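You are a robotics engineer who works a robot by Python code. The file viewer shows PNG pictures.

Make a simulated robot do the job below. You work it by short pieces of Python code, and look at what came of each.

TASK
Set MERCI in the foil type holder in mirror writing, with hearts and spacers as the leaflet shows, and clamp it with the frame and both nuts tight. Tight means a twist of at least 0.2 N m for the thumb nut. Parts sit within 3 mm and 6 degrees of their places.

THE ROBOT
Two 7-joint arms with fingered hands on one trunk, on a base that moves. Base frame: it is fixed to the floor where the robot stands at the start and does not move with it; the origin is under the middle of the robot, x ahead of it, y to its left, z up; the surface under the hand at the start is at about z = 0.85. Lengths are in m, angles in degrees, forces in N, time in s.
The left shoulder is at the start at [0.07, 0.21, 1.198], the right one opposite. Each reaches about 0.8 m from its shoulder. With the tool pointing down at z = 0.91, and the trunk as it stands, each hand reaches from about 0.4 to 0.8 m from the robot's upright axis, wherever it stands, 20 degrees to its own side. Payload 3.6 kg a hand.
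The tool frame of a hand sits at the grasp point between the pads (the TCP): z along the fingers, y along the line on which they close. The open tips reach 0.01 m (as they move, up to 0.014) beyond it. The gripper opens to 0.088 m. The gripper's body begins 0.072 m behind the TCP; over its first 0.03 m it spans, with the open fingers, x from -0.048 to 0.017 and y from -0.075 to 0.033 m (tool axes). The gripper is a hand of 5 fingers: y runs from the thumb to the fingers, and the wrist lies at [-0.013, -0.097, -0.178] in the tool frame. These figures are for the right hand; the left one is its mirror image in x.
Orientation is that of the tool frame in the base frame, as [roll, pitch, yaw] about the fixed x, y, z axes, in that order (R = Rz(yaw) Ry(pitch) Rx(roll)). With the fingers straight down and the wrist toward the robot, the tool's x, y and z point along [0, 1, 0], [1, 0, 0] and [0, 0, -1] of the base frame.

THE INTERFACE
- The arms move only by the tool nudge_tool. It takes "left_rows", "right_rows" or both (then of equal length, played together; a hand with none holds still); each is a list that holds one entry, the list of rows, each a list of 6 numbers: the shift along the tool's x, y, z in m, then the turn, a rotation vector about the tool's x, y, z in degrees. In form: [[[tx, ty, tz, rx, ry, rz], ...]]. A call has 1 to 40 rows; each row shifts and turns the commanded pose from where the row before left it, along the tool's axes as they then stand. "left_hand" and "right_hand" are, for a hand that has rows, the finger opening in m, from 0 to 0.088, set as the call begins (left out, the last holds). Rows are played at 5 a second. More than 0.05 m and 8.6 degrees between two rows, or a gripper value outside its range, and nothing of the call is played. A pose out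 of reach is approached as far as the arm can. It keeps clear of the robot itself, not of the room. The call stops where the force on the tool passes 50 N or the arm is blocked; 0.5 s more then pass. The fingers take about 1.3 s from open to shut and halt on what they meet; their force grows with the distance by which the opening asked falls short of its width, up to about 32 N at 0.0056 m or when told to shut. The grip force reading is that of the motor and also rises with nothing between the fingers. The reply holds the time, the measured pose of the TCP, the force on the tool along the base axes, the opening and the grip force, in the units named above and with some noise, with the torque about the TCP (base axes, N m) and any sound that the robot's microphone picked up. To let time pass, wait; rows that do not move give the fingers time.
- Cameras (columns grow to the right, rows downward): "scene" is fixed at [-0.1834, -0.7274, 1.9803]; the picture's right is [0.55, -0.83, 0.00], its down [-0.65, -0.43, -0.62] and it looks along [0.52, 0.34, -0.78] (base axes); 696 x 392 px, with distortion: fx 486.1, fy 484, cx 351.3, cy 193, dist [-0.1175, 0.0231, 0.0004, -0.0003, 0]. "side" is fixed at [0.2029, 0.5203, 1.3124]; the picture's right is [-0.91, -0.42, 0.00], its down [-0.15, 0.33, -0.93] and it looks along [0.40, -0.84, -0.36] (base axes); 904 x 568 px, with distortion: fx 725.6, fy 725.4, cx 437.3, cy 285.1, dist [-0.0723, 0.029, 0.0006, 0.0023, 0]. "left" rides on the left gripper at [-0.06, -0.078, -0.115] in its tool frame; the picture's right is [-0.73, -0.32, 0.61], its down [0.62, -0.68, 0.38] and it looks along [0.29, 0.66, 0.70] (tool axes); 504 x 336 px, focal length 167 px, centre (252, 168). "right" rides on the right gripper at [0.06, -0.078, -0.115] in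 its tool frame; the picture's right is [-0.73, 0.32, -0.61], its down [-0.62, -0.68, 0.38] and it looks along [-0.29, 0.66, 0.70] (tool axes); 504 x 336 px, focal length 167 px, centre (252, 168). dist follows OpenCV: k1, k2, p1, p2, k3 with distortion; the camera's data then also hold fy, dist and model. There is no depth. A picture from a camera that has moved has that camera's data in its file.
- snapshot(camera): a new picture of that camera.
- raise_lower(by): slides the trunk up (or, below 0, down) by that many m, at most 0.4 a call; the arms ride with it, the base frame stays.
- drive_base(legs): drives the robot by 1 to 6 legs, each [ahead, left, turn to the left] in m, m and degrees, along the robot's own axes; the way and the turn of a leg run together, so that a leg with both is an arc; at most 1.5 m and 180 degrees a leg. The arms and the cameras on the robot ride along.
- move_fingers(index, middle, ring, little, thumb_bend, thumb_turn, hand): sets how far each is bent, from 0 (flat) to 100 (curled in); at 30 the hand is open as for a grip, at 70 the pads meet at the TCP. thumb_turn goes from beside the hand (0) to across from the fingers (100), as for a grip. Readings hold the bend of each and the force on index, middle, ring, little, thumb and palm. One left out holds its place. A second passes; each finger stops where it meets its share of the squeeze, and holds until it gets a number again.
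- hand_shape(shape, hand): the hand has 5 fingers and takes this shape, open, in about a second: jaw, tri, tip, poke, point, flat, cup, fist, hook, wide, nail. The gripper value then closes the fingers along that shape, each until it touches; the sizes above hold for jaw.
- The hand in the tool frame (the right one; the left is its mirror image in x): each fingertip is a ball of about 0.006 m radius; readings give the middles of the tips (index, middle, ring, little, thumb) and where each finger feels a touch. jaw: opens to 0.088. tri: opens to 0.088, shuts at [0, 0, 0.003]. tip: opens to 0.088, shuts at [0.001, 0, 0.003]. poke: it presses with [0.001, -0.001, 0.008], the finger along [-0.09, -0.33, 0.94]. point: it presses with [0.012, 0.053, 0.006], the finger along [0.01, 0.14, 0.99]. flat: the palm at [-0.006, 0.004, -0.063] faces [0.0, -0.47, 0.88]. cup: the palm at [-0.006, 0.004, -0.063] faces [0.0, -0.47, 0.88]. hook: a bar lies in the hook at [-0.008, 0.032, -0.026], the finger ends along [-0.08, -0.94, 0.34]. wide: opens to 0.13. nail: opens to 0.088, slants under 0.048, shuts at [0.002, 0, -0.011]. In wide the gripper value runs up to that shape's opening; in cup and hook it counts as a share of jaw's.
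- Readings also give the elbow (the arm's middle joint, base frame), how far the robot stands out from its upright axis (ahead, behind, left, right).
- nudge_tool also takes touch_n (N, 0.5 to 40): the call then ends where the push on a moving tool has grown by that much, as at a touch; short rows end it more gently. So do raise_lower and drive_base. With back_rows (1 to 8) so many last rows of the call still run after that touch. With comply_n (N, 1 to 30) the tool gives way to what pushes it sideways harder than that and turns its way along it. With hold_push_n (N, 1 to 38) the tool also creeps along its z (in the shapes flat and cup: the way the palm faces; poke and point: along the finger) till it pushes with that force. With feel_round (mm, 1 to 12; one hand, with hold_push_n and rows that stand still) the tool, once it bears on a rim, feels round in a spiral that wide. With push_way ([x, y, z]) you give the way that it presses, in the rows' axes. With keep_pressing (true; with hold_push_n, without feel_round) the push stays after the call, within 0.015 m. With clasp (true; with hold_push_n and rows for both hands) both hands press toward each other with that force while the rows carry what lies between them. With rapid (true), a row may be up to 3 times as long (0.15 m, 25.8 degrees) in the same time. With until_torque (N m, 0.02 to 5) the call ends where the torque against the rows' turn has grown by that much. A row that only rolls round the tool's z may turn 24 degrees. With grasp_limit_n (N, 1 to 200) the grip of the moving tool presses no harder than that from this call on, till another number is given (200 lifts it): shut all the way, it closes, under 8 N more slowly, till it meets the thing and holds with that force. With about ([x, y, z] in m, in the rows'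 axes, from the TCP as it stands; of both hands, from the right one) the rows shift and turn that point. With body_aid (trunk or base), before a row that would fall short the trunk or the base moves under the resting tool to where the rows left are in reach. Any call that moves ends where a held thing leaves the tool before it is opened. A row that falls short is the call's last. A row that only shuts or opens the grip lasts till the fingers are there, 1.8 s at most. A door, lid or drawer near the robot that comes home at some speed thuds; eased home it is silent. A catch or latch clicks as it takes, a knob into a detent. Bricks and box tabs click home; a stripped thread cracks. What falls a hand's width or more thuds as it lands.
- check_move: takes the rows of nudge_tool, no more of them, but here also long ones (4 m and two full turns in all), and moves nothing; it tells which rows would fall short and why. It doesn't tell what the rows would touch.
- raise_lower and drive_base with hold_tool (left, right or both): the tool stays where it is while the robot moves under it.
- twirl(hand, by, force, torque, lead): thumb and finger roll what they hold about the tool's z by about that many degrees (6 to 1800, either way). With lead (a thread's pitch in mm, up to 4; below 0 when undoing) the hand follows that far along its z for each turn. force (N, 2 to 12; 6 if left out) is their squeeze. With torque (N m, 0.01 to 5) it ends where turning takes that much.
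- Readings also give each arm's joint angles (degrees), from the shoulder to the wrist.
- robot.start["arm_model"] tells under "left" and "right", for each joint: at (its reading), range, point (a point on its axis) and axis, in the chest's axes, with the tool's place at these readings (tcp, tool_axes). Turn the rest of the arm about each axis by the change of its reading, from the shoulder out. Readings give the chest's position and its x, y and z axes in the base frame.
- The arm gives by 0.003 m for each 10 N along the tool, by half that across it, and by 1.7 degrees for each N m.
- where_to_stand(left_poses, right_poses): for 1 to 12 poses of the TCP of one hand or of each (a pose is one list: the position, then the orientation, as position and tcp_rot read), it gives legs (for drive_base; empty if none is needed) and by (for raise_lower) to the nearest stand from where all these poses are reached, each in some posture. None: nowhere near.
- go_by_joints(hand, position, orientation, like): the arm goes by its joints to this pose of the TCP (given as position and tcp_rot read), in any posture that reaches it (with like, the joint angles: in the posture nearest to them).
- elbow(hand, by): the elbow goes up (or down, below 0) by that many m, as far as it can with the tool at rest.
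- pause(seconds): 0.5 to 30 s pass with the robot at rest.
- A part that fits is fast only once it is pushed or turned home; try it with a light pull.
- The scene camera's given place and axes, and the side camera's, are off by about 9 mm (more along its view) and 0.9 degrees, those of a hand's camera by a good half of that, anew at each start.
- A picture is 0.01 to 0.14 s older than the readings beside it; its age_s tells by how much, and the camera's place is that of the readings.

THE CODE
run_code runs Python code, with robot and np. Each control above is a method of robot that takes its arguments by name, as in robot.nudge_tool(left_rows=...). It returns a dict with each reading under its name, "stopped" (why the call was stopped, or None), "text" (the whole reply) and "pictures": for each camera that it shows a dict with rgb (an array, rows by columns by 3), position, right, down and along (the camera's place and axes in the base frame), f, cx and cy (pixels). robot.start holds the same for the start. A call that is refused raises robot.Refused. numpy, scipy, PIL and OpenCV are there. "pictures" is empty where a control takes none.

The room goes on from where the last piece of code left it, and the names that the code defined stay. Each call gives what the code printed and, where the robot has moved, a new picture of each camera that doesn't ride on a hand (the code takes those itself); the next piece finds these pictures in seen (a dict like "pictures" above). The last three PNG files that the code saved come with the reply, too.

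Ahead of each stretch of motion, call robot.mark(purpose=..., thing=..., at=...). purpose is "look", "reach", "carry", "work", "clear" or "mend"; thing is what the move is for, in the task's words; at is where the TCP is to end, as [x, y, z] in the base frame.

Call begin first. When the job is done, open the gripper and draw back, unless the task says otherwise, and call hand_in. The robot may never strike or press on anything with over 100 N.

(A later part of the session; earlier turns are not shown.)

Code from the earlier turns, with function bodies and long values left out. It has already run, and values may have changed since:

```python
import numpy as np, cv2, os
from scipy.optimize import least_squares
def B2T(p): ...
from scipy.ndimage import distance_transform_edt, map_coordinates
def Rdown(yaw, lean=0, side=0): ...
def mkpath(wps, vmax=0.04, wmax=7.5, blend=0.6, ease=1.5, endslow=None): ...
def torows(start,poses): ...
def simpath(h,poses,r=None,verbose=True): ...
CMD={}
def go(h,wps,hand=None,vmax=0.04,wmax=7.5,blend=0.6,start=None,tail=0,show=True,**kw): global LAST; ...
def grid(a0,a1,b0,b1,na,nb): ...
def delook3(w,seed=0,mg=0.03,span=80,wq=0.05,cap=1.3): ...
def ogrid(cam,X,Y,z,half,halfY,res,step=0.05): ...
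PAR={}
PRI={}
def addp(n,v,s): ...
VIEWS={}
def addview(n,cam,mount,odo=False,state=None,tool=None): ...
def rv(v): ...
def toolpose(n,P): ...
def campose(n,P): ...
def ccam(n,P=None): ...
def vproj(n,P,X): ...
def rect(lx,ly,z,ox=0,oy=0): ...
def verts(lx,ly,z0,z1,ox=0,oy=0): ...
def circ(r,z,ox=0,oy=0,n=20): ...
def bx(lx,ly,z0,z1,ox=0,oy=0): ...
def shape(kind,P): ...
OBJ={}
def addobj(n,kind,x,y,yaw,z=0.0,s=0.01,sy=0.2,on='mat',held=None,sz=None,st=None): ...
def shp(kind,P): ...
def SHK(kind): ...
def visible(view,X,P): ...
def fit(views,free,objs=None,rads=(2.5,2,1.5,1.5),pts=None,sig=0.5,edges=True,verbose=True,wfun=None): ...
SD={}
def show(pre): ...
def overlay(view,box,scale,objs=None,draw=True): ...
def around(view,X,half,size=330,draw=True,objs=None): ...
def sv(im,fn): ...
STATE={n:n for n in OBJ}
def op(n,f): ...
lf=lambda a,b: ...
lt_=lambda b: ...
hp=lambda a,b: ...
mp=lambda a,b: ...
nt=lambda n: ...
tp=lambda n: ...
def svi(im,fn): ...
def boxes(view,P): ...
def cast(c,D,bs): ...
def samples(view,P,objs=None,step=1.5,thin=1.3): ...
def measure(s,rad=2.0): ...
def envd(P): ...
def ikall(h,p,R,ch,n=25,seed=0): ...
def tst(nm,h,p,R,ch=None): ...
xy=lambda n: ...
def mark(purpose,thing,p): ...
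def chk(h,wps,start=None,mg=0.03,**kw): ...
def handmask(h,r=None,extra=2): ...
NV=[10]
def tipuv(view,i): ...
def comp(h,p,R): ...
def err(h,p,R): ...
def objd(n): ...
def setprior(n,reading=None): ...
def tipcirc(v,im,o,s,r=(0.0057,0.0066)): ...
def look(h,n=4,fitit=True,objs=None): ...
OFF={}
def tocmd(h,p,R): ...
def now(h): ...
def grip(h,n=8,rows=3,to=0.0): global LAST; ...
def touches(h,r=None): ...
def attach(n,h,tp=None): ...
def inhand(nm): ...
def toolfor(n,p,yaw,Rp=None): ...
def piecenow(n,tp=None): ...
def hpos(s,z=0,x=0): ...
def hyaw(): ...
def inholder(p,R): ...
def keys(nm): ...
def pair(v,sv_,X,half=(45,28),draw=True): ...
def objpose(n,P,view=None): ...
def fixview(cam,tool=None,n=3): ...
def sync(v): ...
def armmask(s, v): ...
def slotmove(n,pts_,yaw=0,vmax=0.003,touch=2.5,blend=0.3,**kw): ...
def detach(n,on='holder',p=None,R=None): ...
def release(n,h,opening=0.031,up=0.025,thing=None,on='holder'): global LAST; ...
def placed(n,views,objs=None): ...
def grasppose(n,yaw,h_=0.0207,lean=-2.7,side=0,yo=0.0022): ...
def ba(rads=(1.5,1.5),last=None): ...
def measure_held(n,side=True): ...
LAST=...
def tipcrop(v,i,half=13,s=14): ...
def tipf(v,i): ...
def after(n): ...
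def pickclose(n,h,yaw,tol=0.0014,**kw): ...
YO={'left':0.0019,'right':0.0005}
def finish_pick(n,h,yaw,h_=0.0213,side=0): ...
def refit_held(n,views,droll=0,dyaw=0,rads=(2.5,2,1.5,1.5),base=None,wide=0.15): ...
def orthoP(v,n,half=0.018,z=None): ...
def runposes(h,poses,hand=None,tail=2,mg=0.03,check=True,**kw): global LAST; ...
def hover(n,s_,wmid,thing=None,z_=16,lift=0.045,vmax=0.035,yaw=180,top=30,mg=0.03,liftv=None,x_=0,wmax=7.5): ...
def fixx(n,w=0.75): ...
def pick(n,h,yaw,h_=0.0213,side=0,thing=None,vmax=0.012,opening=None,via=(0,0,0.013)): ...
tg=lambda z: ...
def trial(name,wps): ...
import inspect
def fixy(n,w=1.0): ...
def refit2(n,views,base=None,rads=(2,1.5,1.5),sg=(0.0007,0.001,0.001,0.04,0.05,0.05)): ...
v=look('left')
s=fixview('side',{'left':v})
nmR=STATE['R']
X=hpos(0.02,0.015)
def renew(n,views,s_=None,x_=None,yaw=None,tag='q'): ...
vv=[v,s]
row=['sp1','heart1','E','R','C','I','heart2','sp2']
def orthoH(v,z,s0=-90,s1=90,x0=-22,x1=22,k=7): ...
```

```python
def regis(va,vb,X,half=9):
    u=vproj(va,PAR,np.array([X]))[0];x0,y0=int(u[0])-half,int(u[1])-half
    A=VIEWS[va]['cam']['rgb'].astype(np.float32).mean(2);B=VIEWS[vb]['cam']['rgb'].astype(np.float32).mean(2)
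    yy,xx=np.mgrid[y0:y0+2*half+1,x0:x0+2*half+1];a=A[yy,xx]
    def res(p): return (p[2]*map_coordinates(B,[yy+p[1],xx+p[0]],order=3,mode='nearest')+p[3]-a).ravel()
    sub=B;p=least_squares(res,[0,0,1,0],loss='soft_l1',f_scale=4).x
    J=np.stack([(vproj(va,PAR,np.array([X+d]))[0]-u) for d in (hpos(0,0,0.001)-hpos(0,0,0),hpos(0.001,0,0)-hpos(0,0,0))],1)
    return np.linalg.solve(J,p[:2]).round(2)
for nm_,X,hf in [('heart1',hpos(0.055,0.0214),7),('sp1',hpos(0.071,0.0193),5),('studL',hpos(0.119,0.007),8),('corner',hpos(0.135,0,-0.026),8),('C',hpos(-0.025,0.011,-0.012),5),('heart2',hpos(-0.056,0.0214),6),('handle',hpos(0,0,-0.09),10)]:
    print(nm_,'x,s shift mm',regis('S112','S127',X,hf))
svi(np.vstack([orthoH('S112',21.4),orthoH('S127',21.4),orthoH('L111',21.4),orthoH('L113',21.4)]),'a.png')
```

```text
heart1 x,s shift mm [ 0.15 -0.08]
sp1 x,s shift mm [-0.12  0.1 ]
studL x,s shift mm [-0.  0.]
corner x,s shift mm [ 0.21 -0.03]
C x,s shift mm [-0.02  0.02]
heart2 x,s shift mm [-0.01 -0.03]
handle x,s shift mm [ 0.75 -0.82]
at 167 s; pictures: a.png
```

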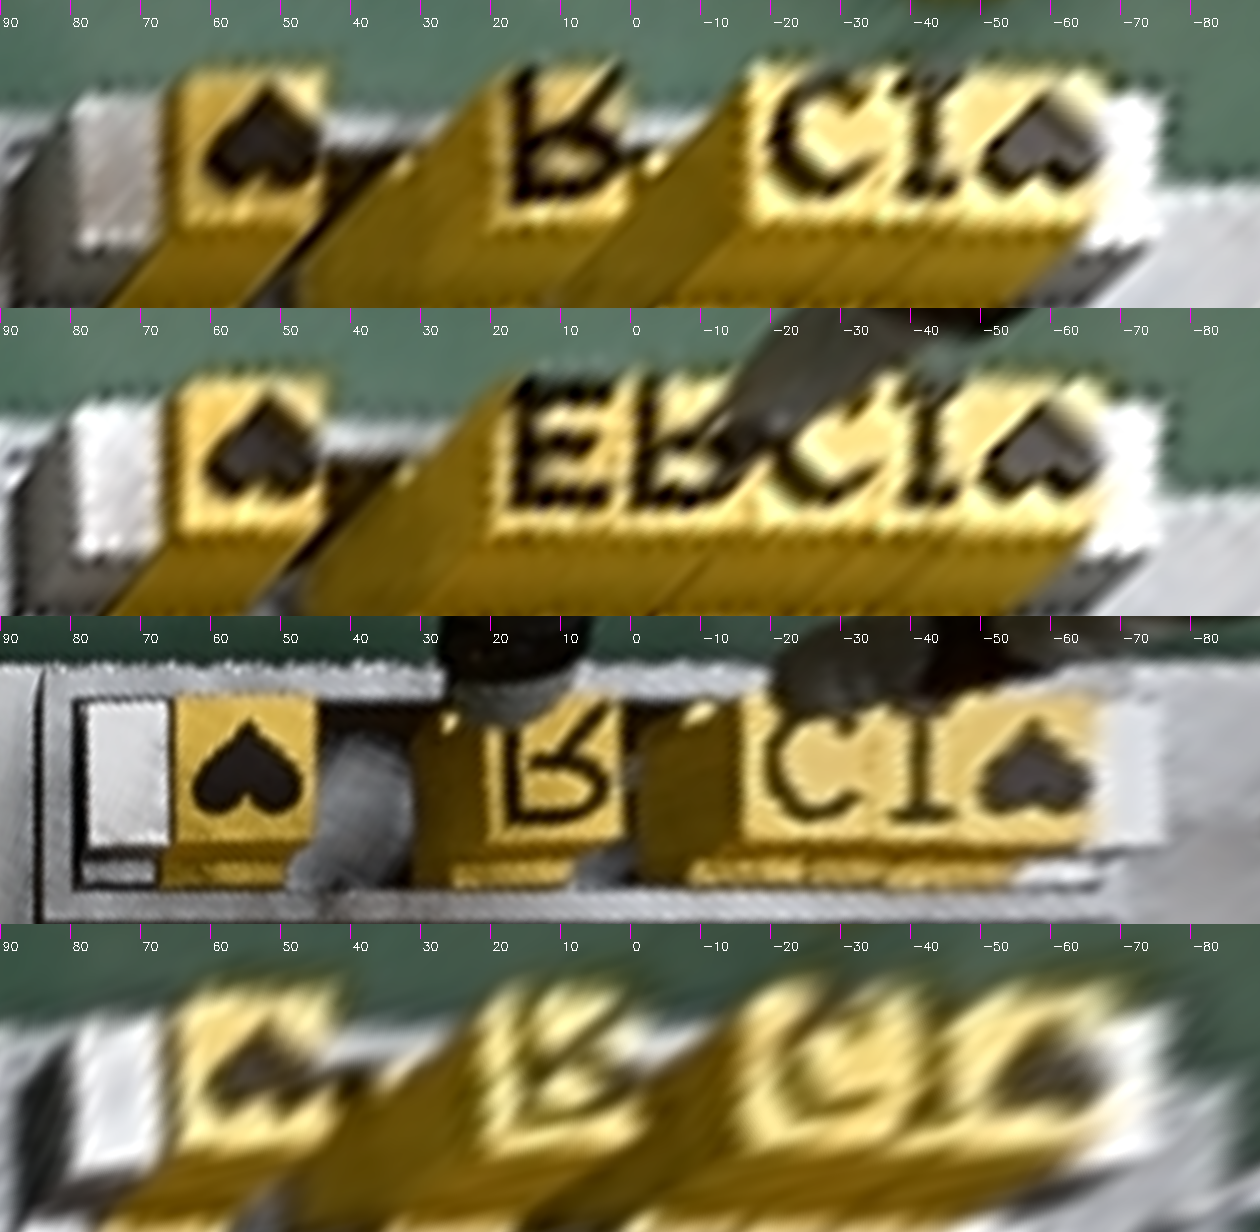

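```python
Rg=Rdown(hyaw(),-2.7,0)
def tipat(s_,z_,x_=0): return tocmd('left',hpos(s_/1000,z_/1000,x_/1000)-Rg@np.array([0,-0.0008,0.003]),Rg)
# use about half of the present tracking offset
pt,Rt,(pc,Rc)=OFF['left'];print((pt-pc)*1000)
OFF['left']=(pc+(pt-pc)*0.6,Rt,(pc,Rc))
mark('work','type in the holder (make room for M)',hpos(0.039,0.0185))
r=go('left',[tipat(31,42),tipat(33,34),tipat(33,16)],hand=0.003,vmax=0.007,wmax=3,blend=0.5,tail=1,touch_n=4)
v=look('left');print(LAST['left_fingertips'][0],LAST['left_fingertips'][4])
pt,Rt=now('left')
for i in (0,4): print(inholder(pt+Rt@np.array(LAST['left_fingertips'][i]),np.eye(3)))
s=fixview('side',{'left':v});armmask(s,v)
X=hpos(0.033,0.018);svi(pair(v,s,X,half=(34,26),draw=False),'a.png')
```

```text
[-1.30375071 -1.56835994 -0.21116291]
left t 169.5 stop None p [0.587  0.0131 0.892 ] yaw -0.4 z [ 0.044  0.003 -0.999] F [ 0.6 -1.2  0.1] T [0.01, -0.02, -0.01] gap 0.0044 ff [0.0, 0.1, 0.0, 0.0, 0.0, 0.0] q [  95.   35. -123.  126.   33.  -72.  109.]
    ["left joints allow a turn about the tool's z of: [60.0, -90.0]"]
median px {'L128': (0.12, 464)}
L128 tool [587.5  13.6 892.8] z [ 0.045  0.004 -0.999] yaw -0.4 vs cmd [-0.6 -3.1  0.9] vs read [0.6 0.5 0.8] sd [np.float64(0.12), np.float64(0.16), np.float64(0.15)]
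[-0.0007, 0.008, 0.0037] [-0.0002, -0.0088, 0.0019]
x 9.0 s 30.2 z 16.7 yaw 0.4 up [0. 0.]
x -7.9 s 30.7 z 17.8 yaw 0.4 up [0. 0.]
at 170 s; pictures: scene, side, a.png
```

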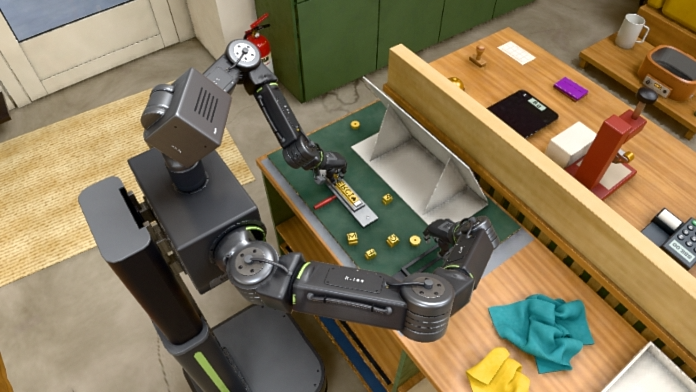

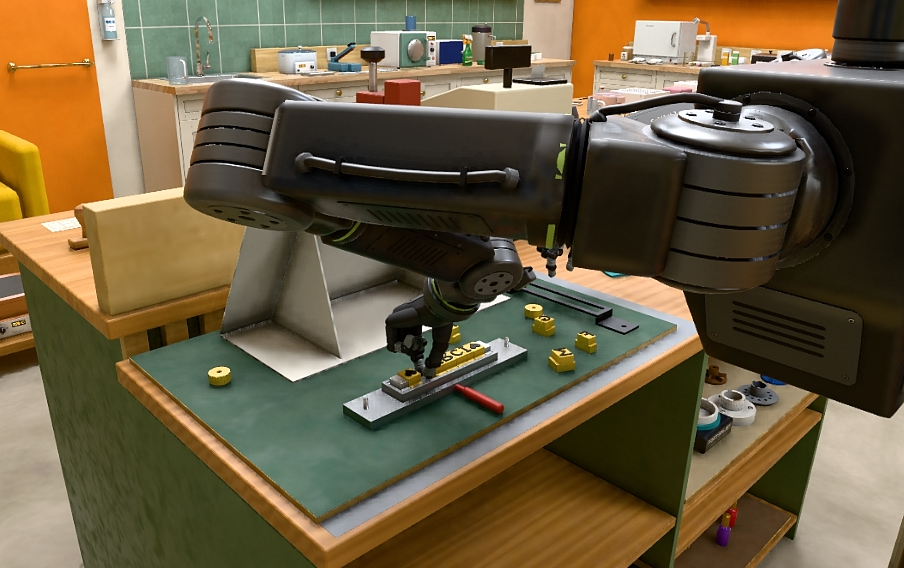

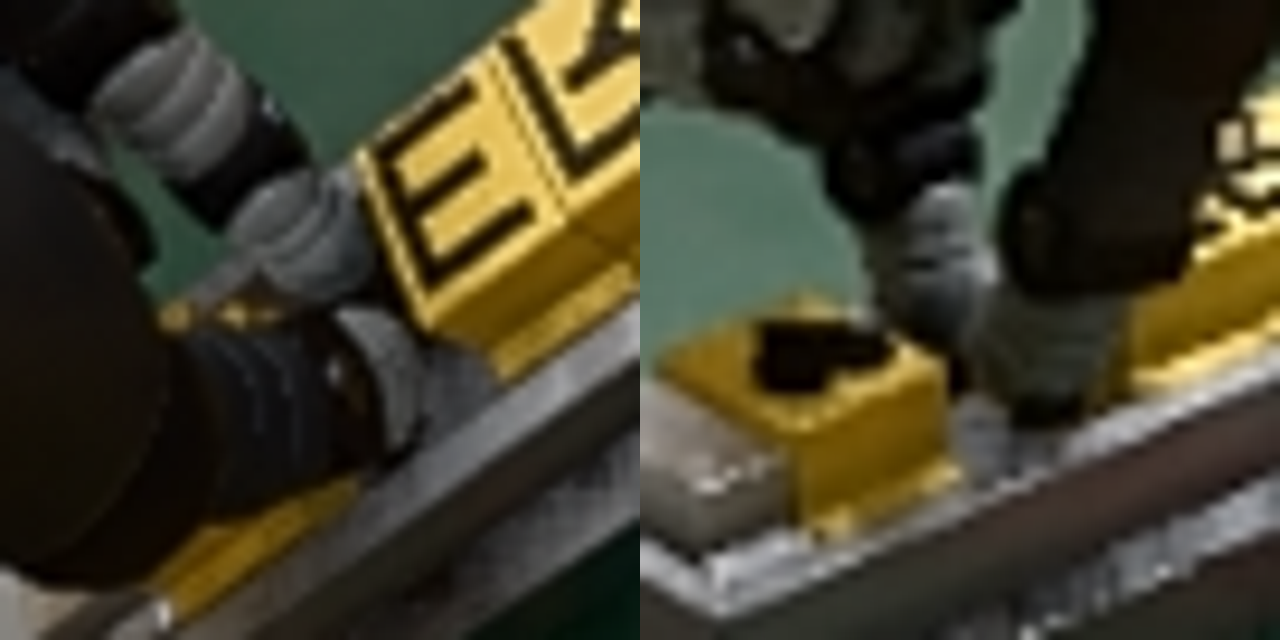

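```python
S_before=s
r=go('left',[tipat(28,15.5,-0.3),tipat(21.5,15.5,-0.3)],vmax=0.0015,wmax=3,blend=0.3,tail=1,touch_n=6)
print(touches('left'),LAST['left_fingertips'][0],LAST['left_fingertips'][4])
v=look('left');s=fixview('side',{'left':v});armmask(s,v)
pt,Rt=now('left')
for i in (0,4): print(inholder(pt+Rt@np.array(LAST['left_fingertips'][i]),np.eye(3)))
for nm_,X,hf in [('heart1',hpos(0.055,0.0214),7),('studL',hpos(0.119,0.007),8),('studR',hpos(-0.119,0.007),8),('C',hpos(-0.025,0.0214),5),('heart2',hpos(-0.056,0.0214),6)]:
    print(nm_,'x,s shift mm',regis(S_before,s,X,hf))
svi(np.vstack([orthoH('L126',21.4),orthoH('L128',21.4),orthoH(v,21.4)]),'a.png')
```

```text
left t 171.7 stop None p [0.5864 0.0081 0.8893] yaw -0.3 z [ 0.042  0.007 -0.999] F [0.1 4.5 0.4] T [0.02, 0.0, 0.0] gap 0.0009 ff [3.1, 0.0, 0.0, 0.1, 1.3, 0.0] q [  95.   34. -123.  126.   33.  -72.  111.]
    ["left joints allow a turn about the tool's z of: [60.0, -90.0]"]
[array([-0.0042,  0.0103, -0.0004]), None, None, None, array([-0.0047, -0.0093, -0.0024])] [-0.0007, 0.008, 0.0037] [0.0011, -0.0079, 0.003]
median px {'L130': (0.12, 467)}
L130 tool [586.8   7.8 890.2] z [ 0.044  0.004 -0.999] yaw -0.3 vs cmd [-0.8  0.5 -0.2] vs read [ 0.5 -0.2  0.9] sd [np.float64(0.11), np.float64(0.15), np.float64(0.14)]
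x 8.3 s 24.4 z 14.1 yaw 0.4 up [0. 0.]
x -7.6 s 26.2 z 14.1 yaw 0.4 up [0. 0.]
heart1 x,s shift mm [-0.02 -0.28]
studL x,s shift mm [-0.  0.]
studR x,s shift mm [ 0.03 -0.03]
C x,s shift mm [ 0.01 -0.04]
heart2 x,s shift mm [ 0.01 -0.01]
at 172 s; pictures: scene, side, a.png
```

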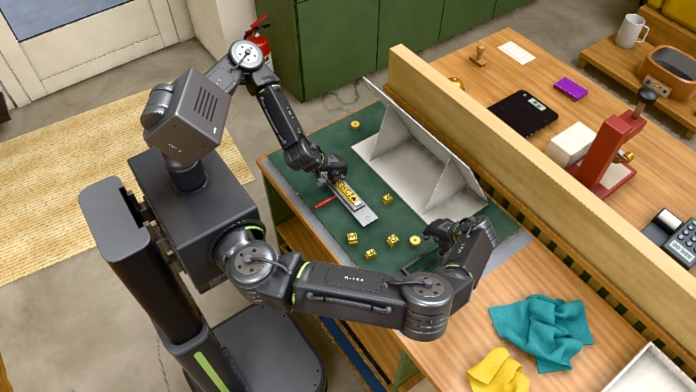

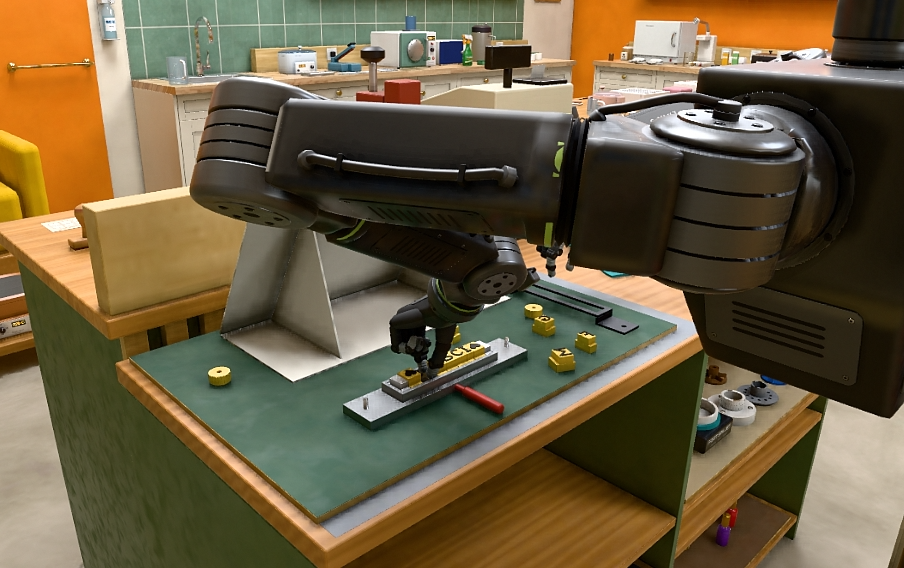

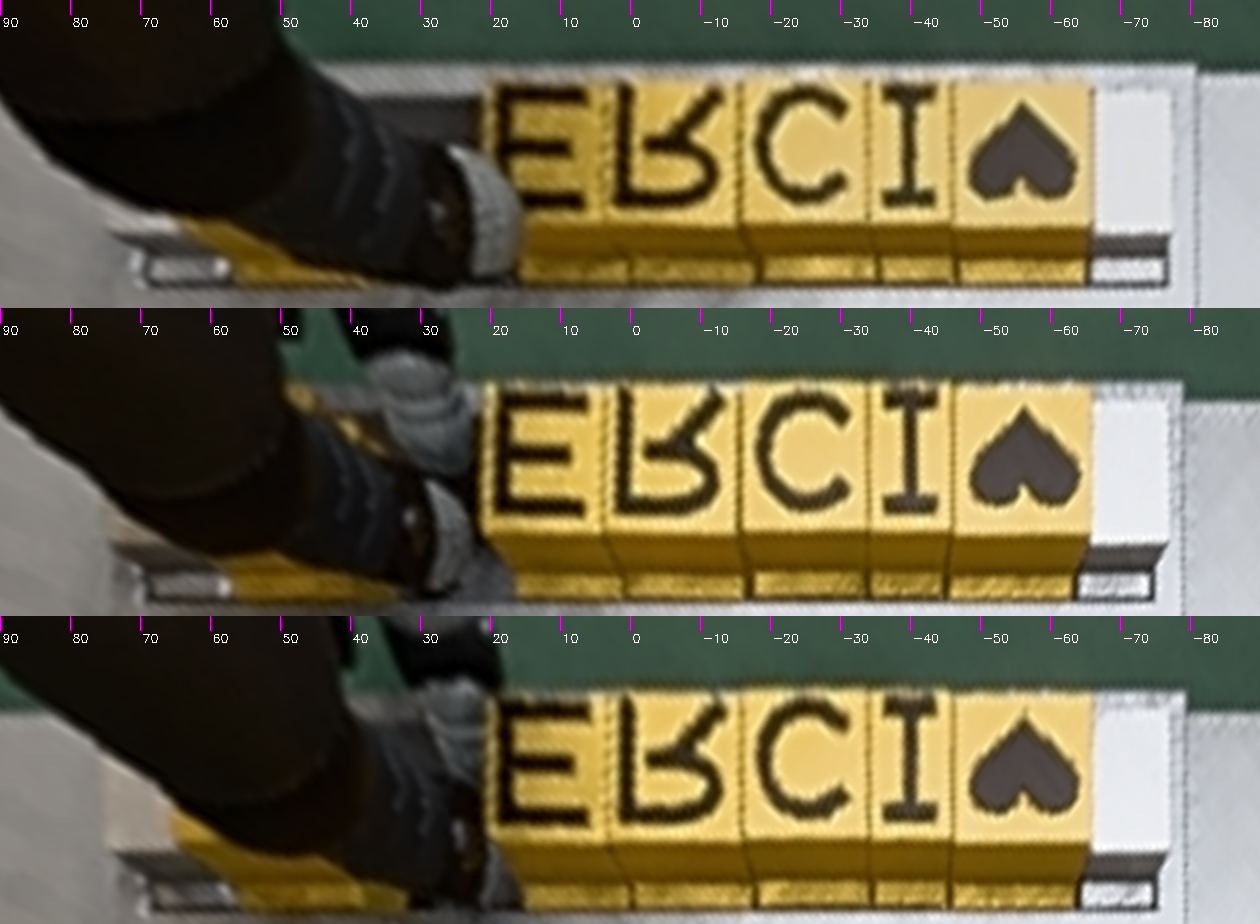

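```python
S_b2=s
p,R=CMD['left'];es=hpos(1)-hpos(0)
r=go('left',[(p+es*0.016,R)],vmax=0.005,wmax=3,blend=0.3)
r=go('left',[(p+es*0.0265,R)],vmax=0.0015,wmax=3,blend=0.3,tail=1,touch_n=5)
print(touches('left'),LAST['left_fingertips'][0],LAST['left_fingertips'][4])
v=look('left');s=fixview('side',{'left':v});armmask(s,v)
pt,Rt=now('left')
for i in (0,4): print(inholder(pt+Rt@np.array(LAST['left_fingertips'][i]),np.eye(3)))
for nm_,X,hf in [('heart1',hpos(0.056,0.0214),6),('sp1',hpos(0.071,0.0193),5),('studL',hpos(0.119,0.007),8),('studR',hpos(-0.119,0.007),8),('C',hpos(-0.025,0.0214),5),('heart2',hpos(-0.056,0.0214),6)]:
    print(nm_,'x,s shift mm',regis(S_before,s,X,hf))
svi(np.vstack([orthoH(S_before,21.4),orthoH(s,21.4),orthoH(v,21.4)]),'a.png')
```

```text
left t 173.0 stop None p [0.5872 0.0219 0.8884] yaw -0.6 z [ 0.044  0.005 -0.999] F [-0.8 -0.3  0.4] T [-0.01, 0.04, 0.01] gap 0.0054 ff [0.0, 0.0, 0.0, 0.0, 0.0, 0.1] q [  95.   37. -124.  126.   32.  -71.  109.]
    ["left joints allow a turn about the tool's z of: [60.0, -90.0]"]
left t 174.8 stop stopped in row 7 (left hand): the force on the tool changed by as much as was asked; the commanded pose now lies on the row's line, as far along as the tool got p [0.588  0.0262 0.8914] yaw -0.6 z [ 0.044  0.005 -0.999] F [ 0.7 -3.9  0.6] T [-0.03, 0.02, 0.01] gap 0.0049 ff [0.1, 0.0, 0.0, 0.0, 0.0, 0.1] q [  96.   38. -124.  127.   32.  -71.  109.]
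    ["left joints allow a turn about the tool's z of: [60.0, -90.0]", "stopped in row 7 (left hand): the force on the tool changed by as much as was asked; the commanded pose now lies on the row's line, as far along as the tool got"]
None [-0.0006, 0.0033, 0.0025] [-0.0011, -0.0035, 0.0014]
median px {'L132': (0.12, 510)}
L132 tool [587.5  25.2 891. ] z [ 0.045  0.004 -0.999] yaw -0.4 vs cmd [-0.5 -1.  -0.4] vs read [-0.5 -1.  -0.4] sd [np.float64(0.11), np.float64(0.13), np.float64(0.13)]
x 4.1 s 41.8 z 15.9 yaw 0.4 up [0. 0.]
x -2.8 s 41.3 z 16.7 yaw 0.4 up [0. 0.]
heart1 x,s shift mm [0.85 0.34]
sp1 x,s shift mm [ 0. -0.]
studL x,s shift mm [ 0.05 -0.04]
studR x,s shift mm [-0.  0.]
C x,s shift mm [-0.01  0.  ]
heart2 x,s shift mm [0.01 0.  ]
at 175 s; pictures: scene, side, a.png
```

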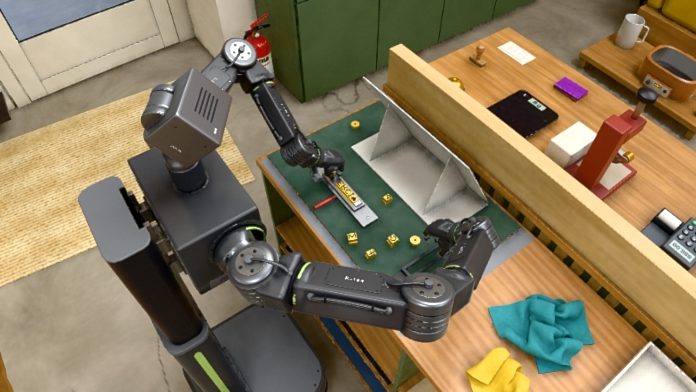

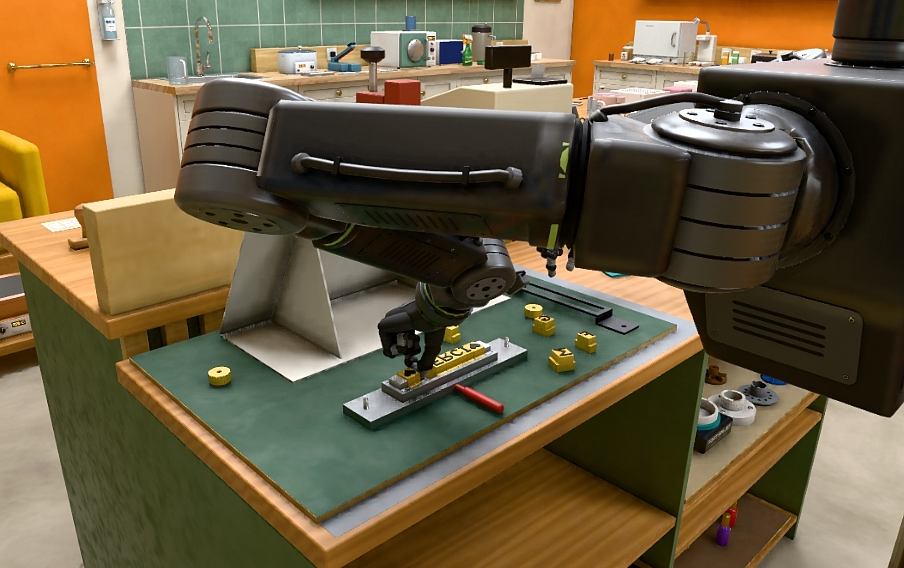

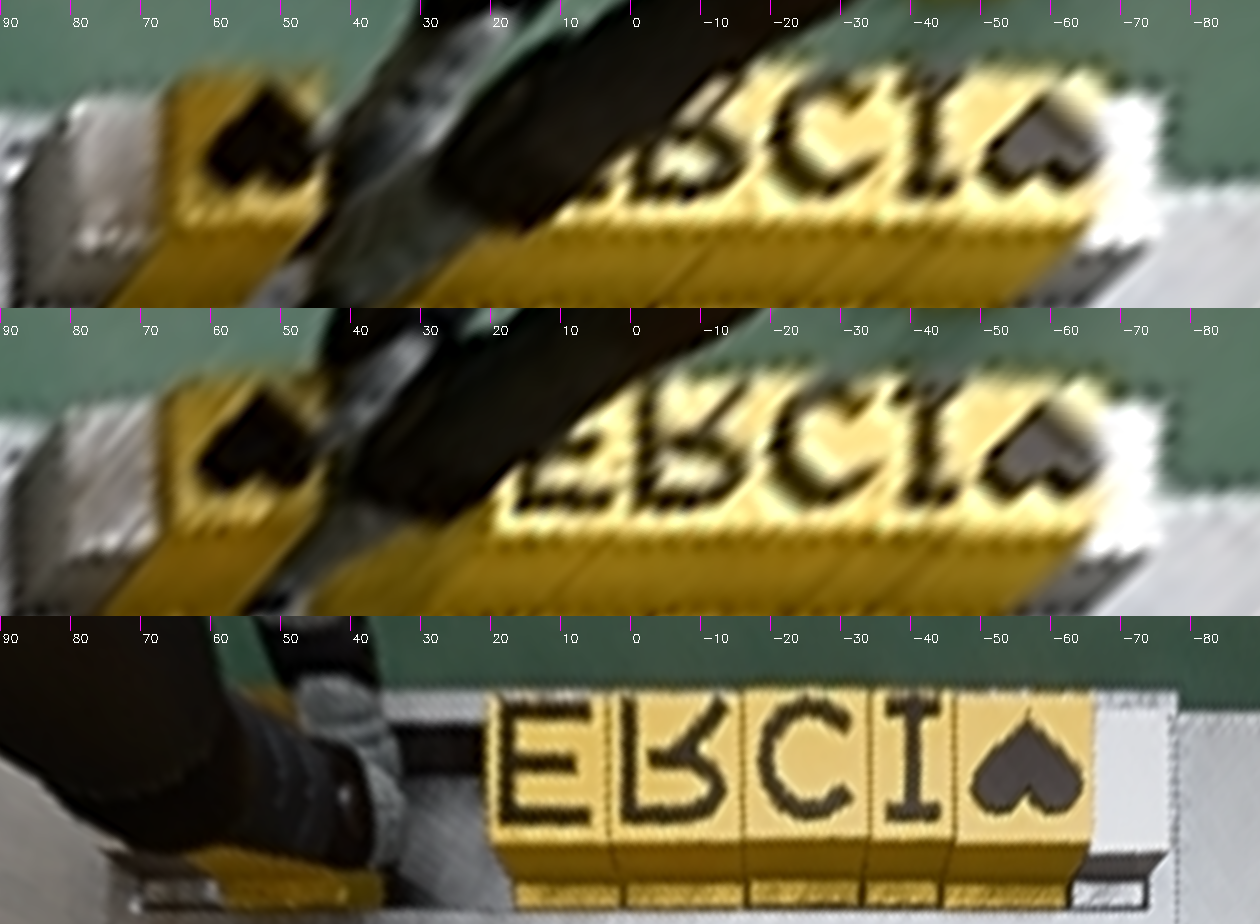

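```python
yM=objd(STATE['M'])-180
gp,gR=grasppose('M',yM,0.0213,side=0,yo=YO['left'])
p0,R0=CMD['left']
up=mkpath([CMD['left'],(p0-es*0.005+[0,0,0.002],R0),(p0-es*0.006+[0,0,0.022],R0)],0.009,7.5,0.3)
w1=(p0-es*0.012+[0,0,0.036],R0)
rest=mkpath([up[-1],w1,((p0+gp)/2*[1,1,0]+[0,0,0.928],Rdown(yM/2,-2.7,0)),(gp+[0,0,0.032],gR)],0.03,8,0.5)
poses=up+rest
qs,cl,er=simpath('left',poses);print(robot.check_move(left_rows=[torows(CMD['left'],poses)])['text']);print(len(up),len(rest));print(qs[::3].round(0))
```

```text
min clear 0.099 at 0 of 20 max err 0.0004 q end [ 118.   -6. -147.   99.   31.   28.   60.]
every row is in reach
left fingertips at the last pose, as now bent (base frame): [[0.412, -0.341, 0.912], [0.424, -0.341, 0.963], [0.435, -0.349, 0.969], [0.443, -0.356, 0.973], [0.418, -0.335, 0.913]]
4 16
[[  96.   37. -123.  126.   33.  -71.  108.]
 [  98.   37. -122.  128.   36.  -72.  107.]
 [ 101.   37. -122.  129.   36.  -62.   96.]
 [ 104.   35. -125.  127.   37.  -44.   79.]
 [ 110.   27. -132.  122.   45.  -22.   61.]
 [ 119.    8. -145.  113.   52.    6.   50.]
 [ 119.   -5. -147.  101.   33.   25.   60.]]
at 175 s; pictures: scene, side
```

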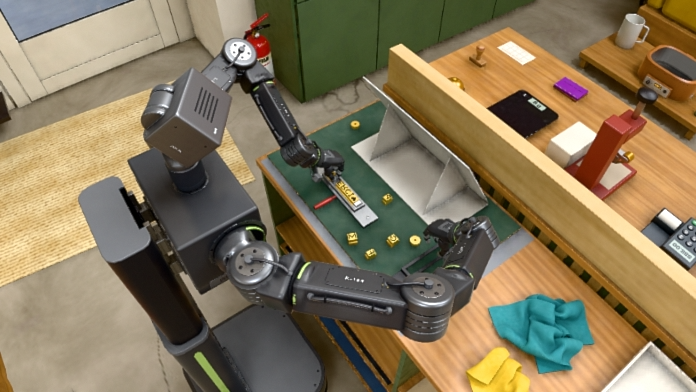

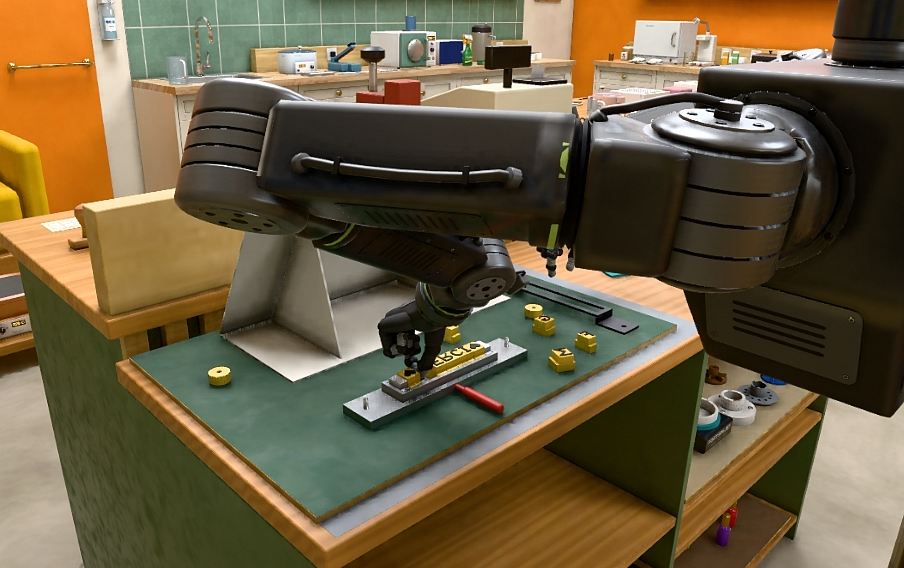

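```python
def longchk(h,wps,vmax=0.06,wmax=12,start=None):
    s=start or CMD[h];poses=mkpath([s]+wps,vmax,wmax,0.0);qs,cl,er=simpath(h,poses)
    print('   ',len(poses),robot.check_move(**{h+'_rows':[torows(s,poses)]})['text'].split('\n')[0]);return qs
for sd in (0,-10,-20,10):
    gp,gR=grasppose('M',yM,0.0213,side=sd,yo=YO['left'])
    pl=hpos(0.033,0.055);Rp=Rdown(0,-2.7,sd)
    mid=((p0+gp)/2*[1,1,0]+[0,0,0.928],Rdown(yM/2,-2.7,sd))
    print('side',sd)
    qs=longchk('left',[w1,mid,(gp+[0,0,0.032],gR),(gp,gR),(gp+[0,0,0.04],gR),mid,(pl,Rp),(pl-[0,0,0.033],Rp)],0.05,9)
    print(qs[len(qs)//2].round(0))
```

```text
side 0
min clear 0.102 at 28 of 29 max err 0.0002 q end [  97.   34. -125.  126.   33.  -71.  111.]
    29 every row is in reach
[ 117.   -6. -147.   99.   30.   27.   60.]
side -10
min clear 0.101 at 28 of 29 max err 0.0005 q end [  99.   39. -129.  127.   27.  -60.  118.]
    29 every row is in reach
[ 113.   -8. -147.   90.   19.   39.   76.]
side -20
min clear 0.087 at 15 of 29 max err 0.0005 q end [  95.   47. -127.  128.   20.  -51.  121.]
    29 every row is in reach
[ 107.   -9. -146.   79.   12.   50.   87.]
side 10
min clear 0.103 at 28 of 29 max err 0.0001 q end [  95.   29. -122.  124.   38.  -81.  106.]
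    29 every row is in reach
[ 116.   -0. -143.  106.   34.   14.   47.]
at 175 s; pictures: scene, side
```

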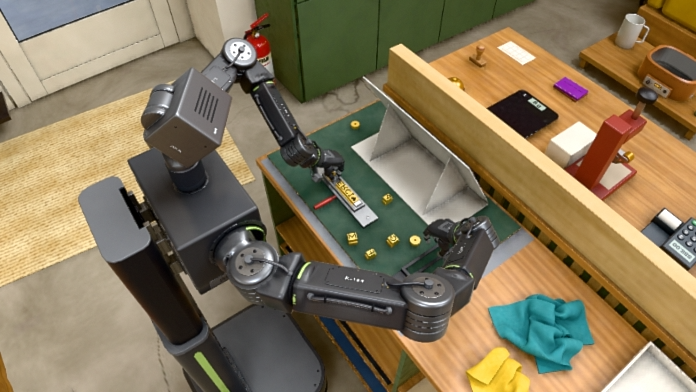

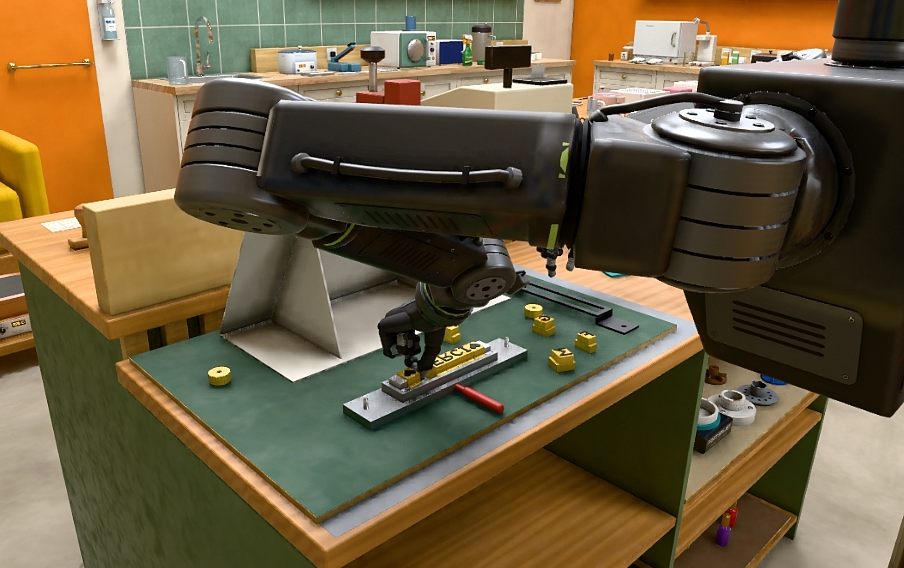

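```python
gp,gR=grasppose('M',yM,0.0213,side=0,yo=YO['left'])
mark('clear','type in the holder',up[-1][0])
r=runposes('left',up,tail=0)
mark('reach','letter M',gp)
r=runposes('left',rest,hand=0.036,tail=2)
v=look('left');show(STATE['M'])
s=fixview('side',{'left':v});armmask(s,v)
print((now('left')[0]-gp)*1000)
svi(np.hstack([orthoP(v,STATE['M']),cv2.resize(overlay(v,(200,150,320,270),3),(360,360))]),'a.png')
svi(np.vstack([orthoH('S127',21.4),orthoH(s,21.4)]),'b.png')
for nm_,X,hf in [('heart1',hpos(0.056,0.0214),6),('sp1',hpos(0.071,0.0193),5),('E',hpos(0.012,0.0214),5),('studL',hpos(0.119,0.007),8)]:
    print(nm_,'x,s shift mm',regis('S127',s,X,hf))
```

```text
min clear 0.099 at 0 of 4 max err 0.0001 q end [  98.   37. -122.  128.   36.  -72.  107.]
left t 175.9 stop stopped in row 4 (left hand): the held thing left the tool; the commanded pose is now the measured one p [0.5877 0.0228 0.8957] yaw -0.6 z [ 0.044  0.005 -0.999] F [ 0.4 -0.8  0.3] T [-0.01, -0.02, 0.03] gap 0.0034 ff [0.0, 0.0, 0.0, 0.0, 0.5, 0.0] q [  96.   37. -123.  127.   33.  -71.  108.]
    ["left joints allow a turn about the tool's z of: [60.0, -90.0]", 'stopped in row 4 (left hand): the held thing left the tool; the commanded pose is now the measured one']
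min clear 0.111 at 0 of 16 max err 0.0004 q end [ 118.   -7. -147.   99.   31.   28.   60.]
left t 179.6 stop None p [ 0.5099 -0.1681  0.9151] yaw -114.6 z [-0.021 -0.038 -0.999] F [-0.1  0.1 -0.3] T [-0.03, -0.04, 0.03] gap 0.0343 ff [0.0, 0.0, 0.0, 0.0, 0.1, 0.1] q [ 118.   -5. -145.  100.   26.   26.   64.]
    ["left joints allow a turn about the tool's z of: [70.0, -170.0]"]
median px {'L134': (0.1, 265)}
L134 tool [ 510.9 -168.9  914.5] z [-0.022 -0.038 -0.999] yaw -114.6 vs cmd [ 0.1 -1.4  0.7] vs read [ 1.  -0.8 -0.6] sd [np.float64(0.13), np.float64(0.18), np.float64(0.27)]
{'M_p84.x': (511.6, 0.17), 'M_p84.y': (-165.9, 0.17), 'M_p84.a': (65.0, 0.25)}
[ 0.07912227 -1.44171212 32.68406428]
heart1 x,s shift mm [-0.47  0.72]
sp1 x,s shift mm [-0.34  0.52]
E x,s shift mm [-0.44 -0.09]
studL x,s shift mm [-0.04  0.03]
at 180 s; pictures: scene, side, a.png, b.png
```

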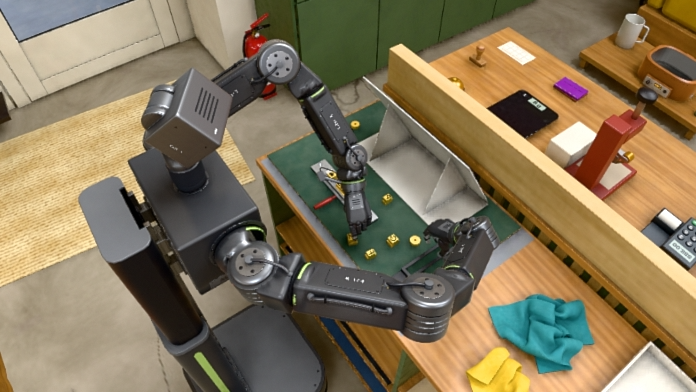

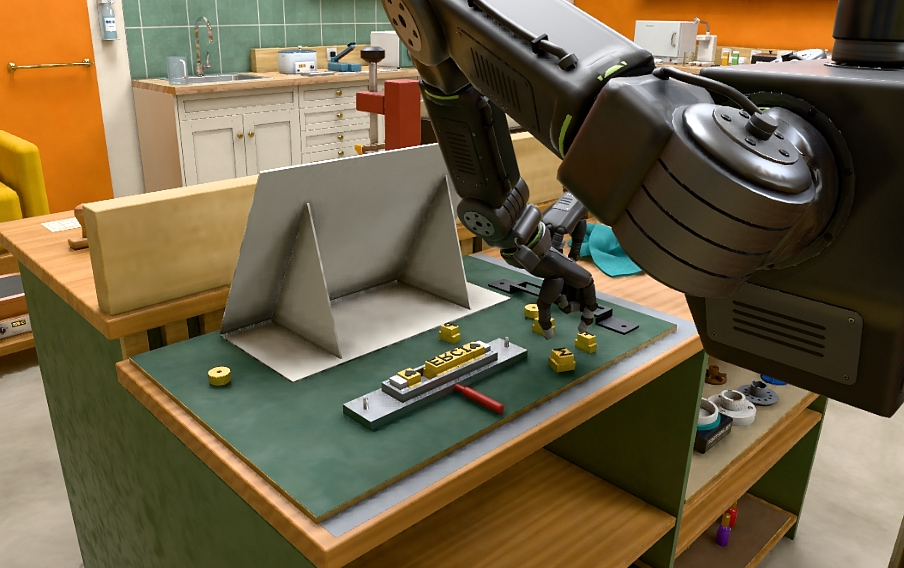

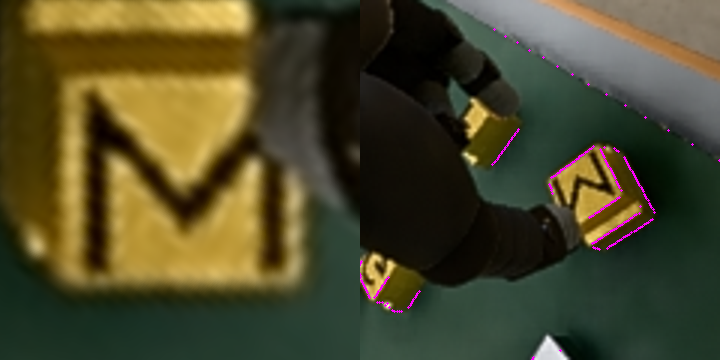

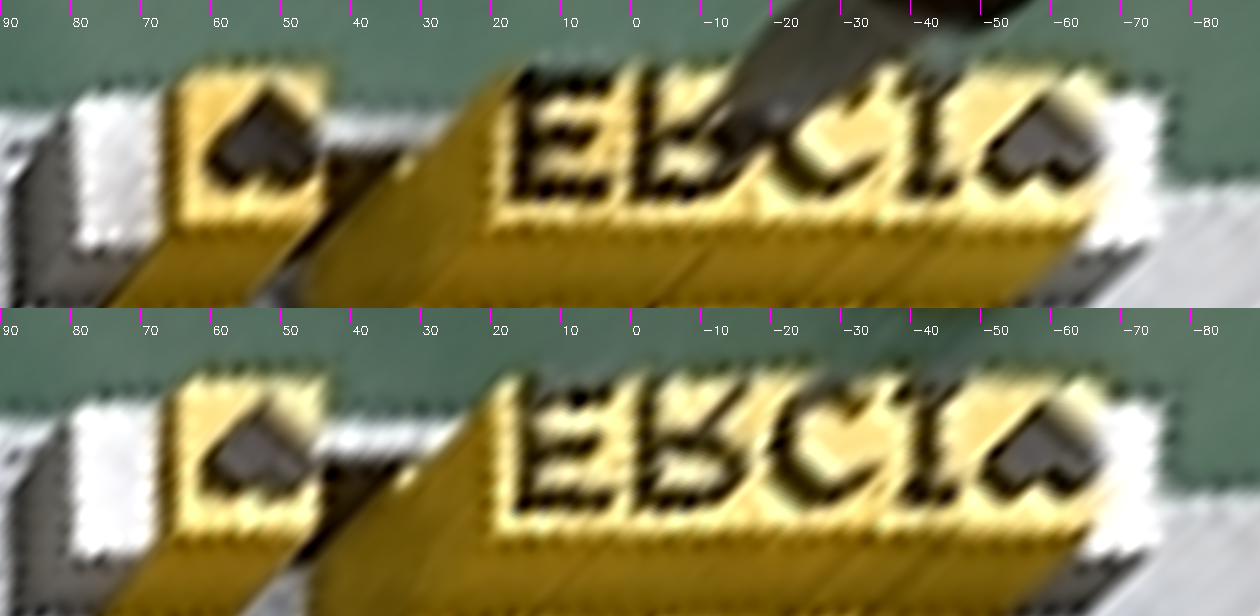

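```python
vv=[v,s]
renew('heart1',vv,55.7,0.5);renew('sp1',vv,71.9,0.2);renew('E',vv,12.15,0.0)
yM=objd(STATE['M'])-180
pt,Rt,(pc,Rc)=OFF['left'];OFF['left']=(pc+(pt-pc)*0.7,Rt,(pc,Rc))
ok=pickclose('M','left',yM,thing='letter M');print(ok)
```

```text
min clear 0.136 at 0 of 4 max err 0.0002 q end [ 112.   -5. -146.   97.   25.   25.   61.]
left t 180.8 stop None p [ 0.5111 -0.1662  0.8831] yaw -115.2 z [-0.016 -0.043 -0.999] F [0.3 0.6 1. ] T [0.02, 0.0, 0.0] gap 0.0343 ff [0.0, 0.0, 0.0, 0.0, 0.1, 0.0] q [ 111.   -3. -144.   97.   18.   24.   67.]
    ["left joints allow a turn about the tool's z of: [90.0, -170.0]"]
median px {'L136': (0.15, 176)}
L136 tool [ 511.6 -167.3  882.3] z [-0.017 -0.043 -0.999] yaw -115.2 vs cmd [ 0.8 -0.8  1. ] vs read [ 0.5 -1.2 -0.8] sd [np.float64(0.14), np.float64(0.2), np.float64(0.24)]
   grasp error mm (tool axes) [ 0.6 -0.5 -0.5] world [0.8 0.2 0.5]
left t 182.7 stop None p [ 0.5111 -0.1662  0.8829] yaw -115.2 z [-0.016 -0.043 -0.999] F [-0.4 -1.  -0.7] T [0.01, -0.03, 0.03] gap 0.0166 ff [7.6, 0.0, 0.0, 0.0, 7.7, 0.1] q [ 111.   -3. -144.   97.   18.   24.   66.]
    ["left joints allow a turn about the tool's z of: [90.0, -170.0]"]
   tips [-0.0011, 0.0132, 0.0024] [0.0005, -0.0163, 0.0019] grip 7.6 mean [0.04, 0.1, 0.05]
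   touch mid in piece frame mm [-0.1  0.  18.7] span 20.7
{'M_h137.x': (-2.2, 0.0), 'M_h137.y': (-0.7, 0.0), 'M_h137.a': (-179.84, 0.0), 'M_h137.z': (-21.8, 0.0), 'M_h137.rx': (0.15, 0.0), 'M_h137.ry': (-2.64, 0.0)}
median px {'L138': (0.07, 115)}
L138 tool [ 511.6 -167.3  882.1] z [-0.017 -0.043 -0.999] yaw -115.2 vs cmd [ 0.8 -0.8  0.8] vs read [ 0.5 -1.1 -0.8] sd [np.float64(0.19), np.float64(0.23), np.float64(0.29)]
True
at 183 s; pictures: scene, side, g.png
```

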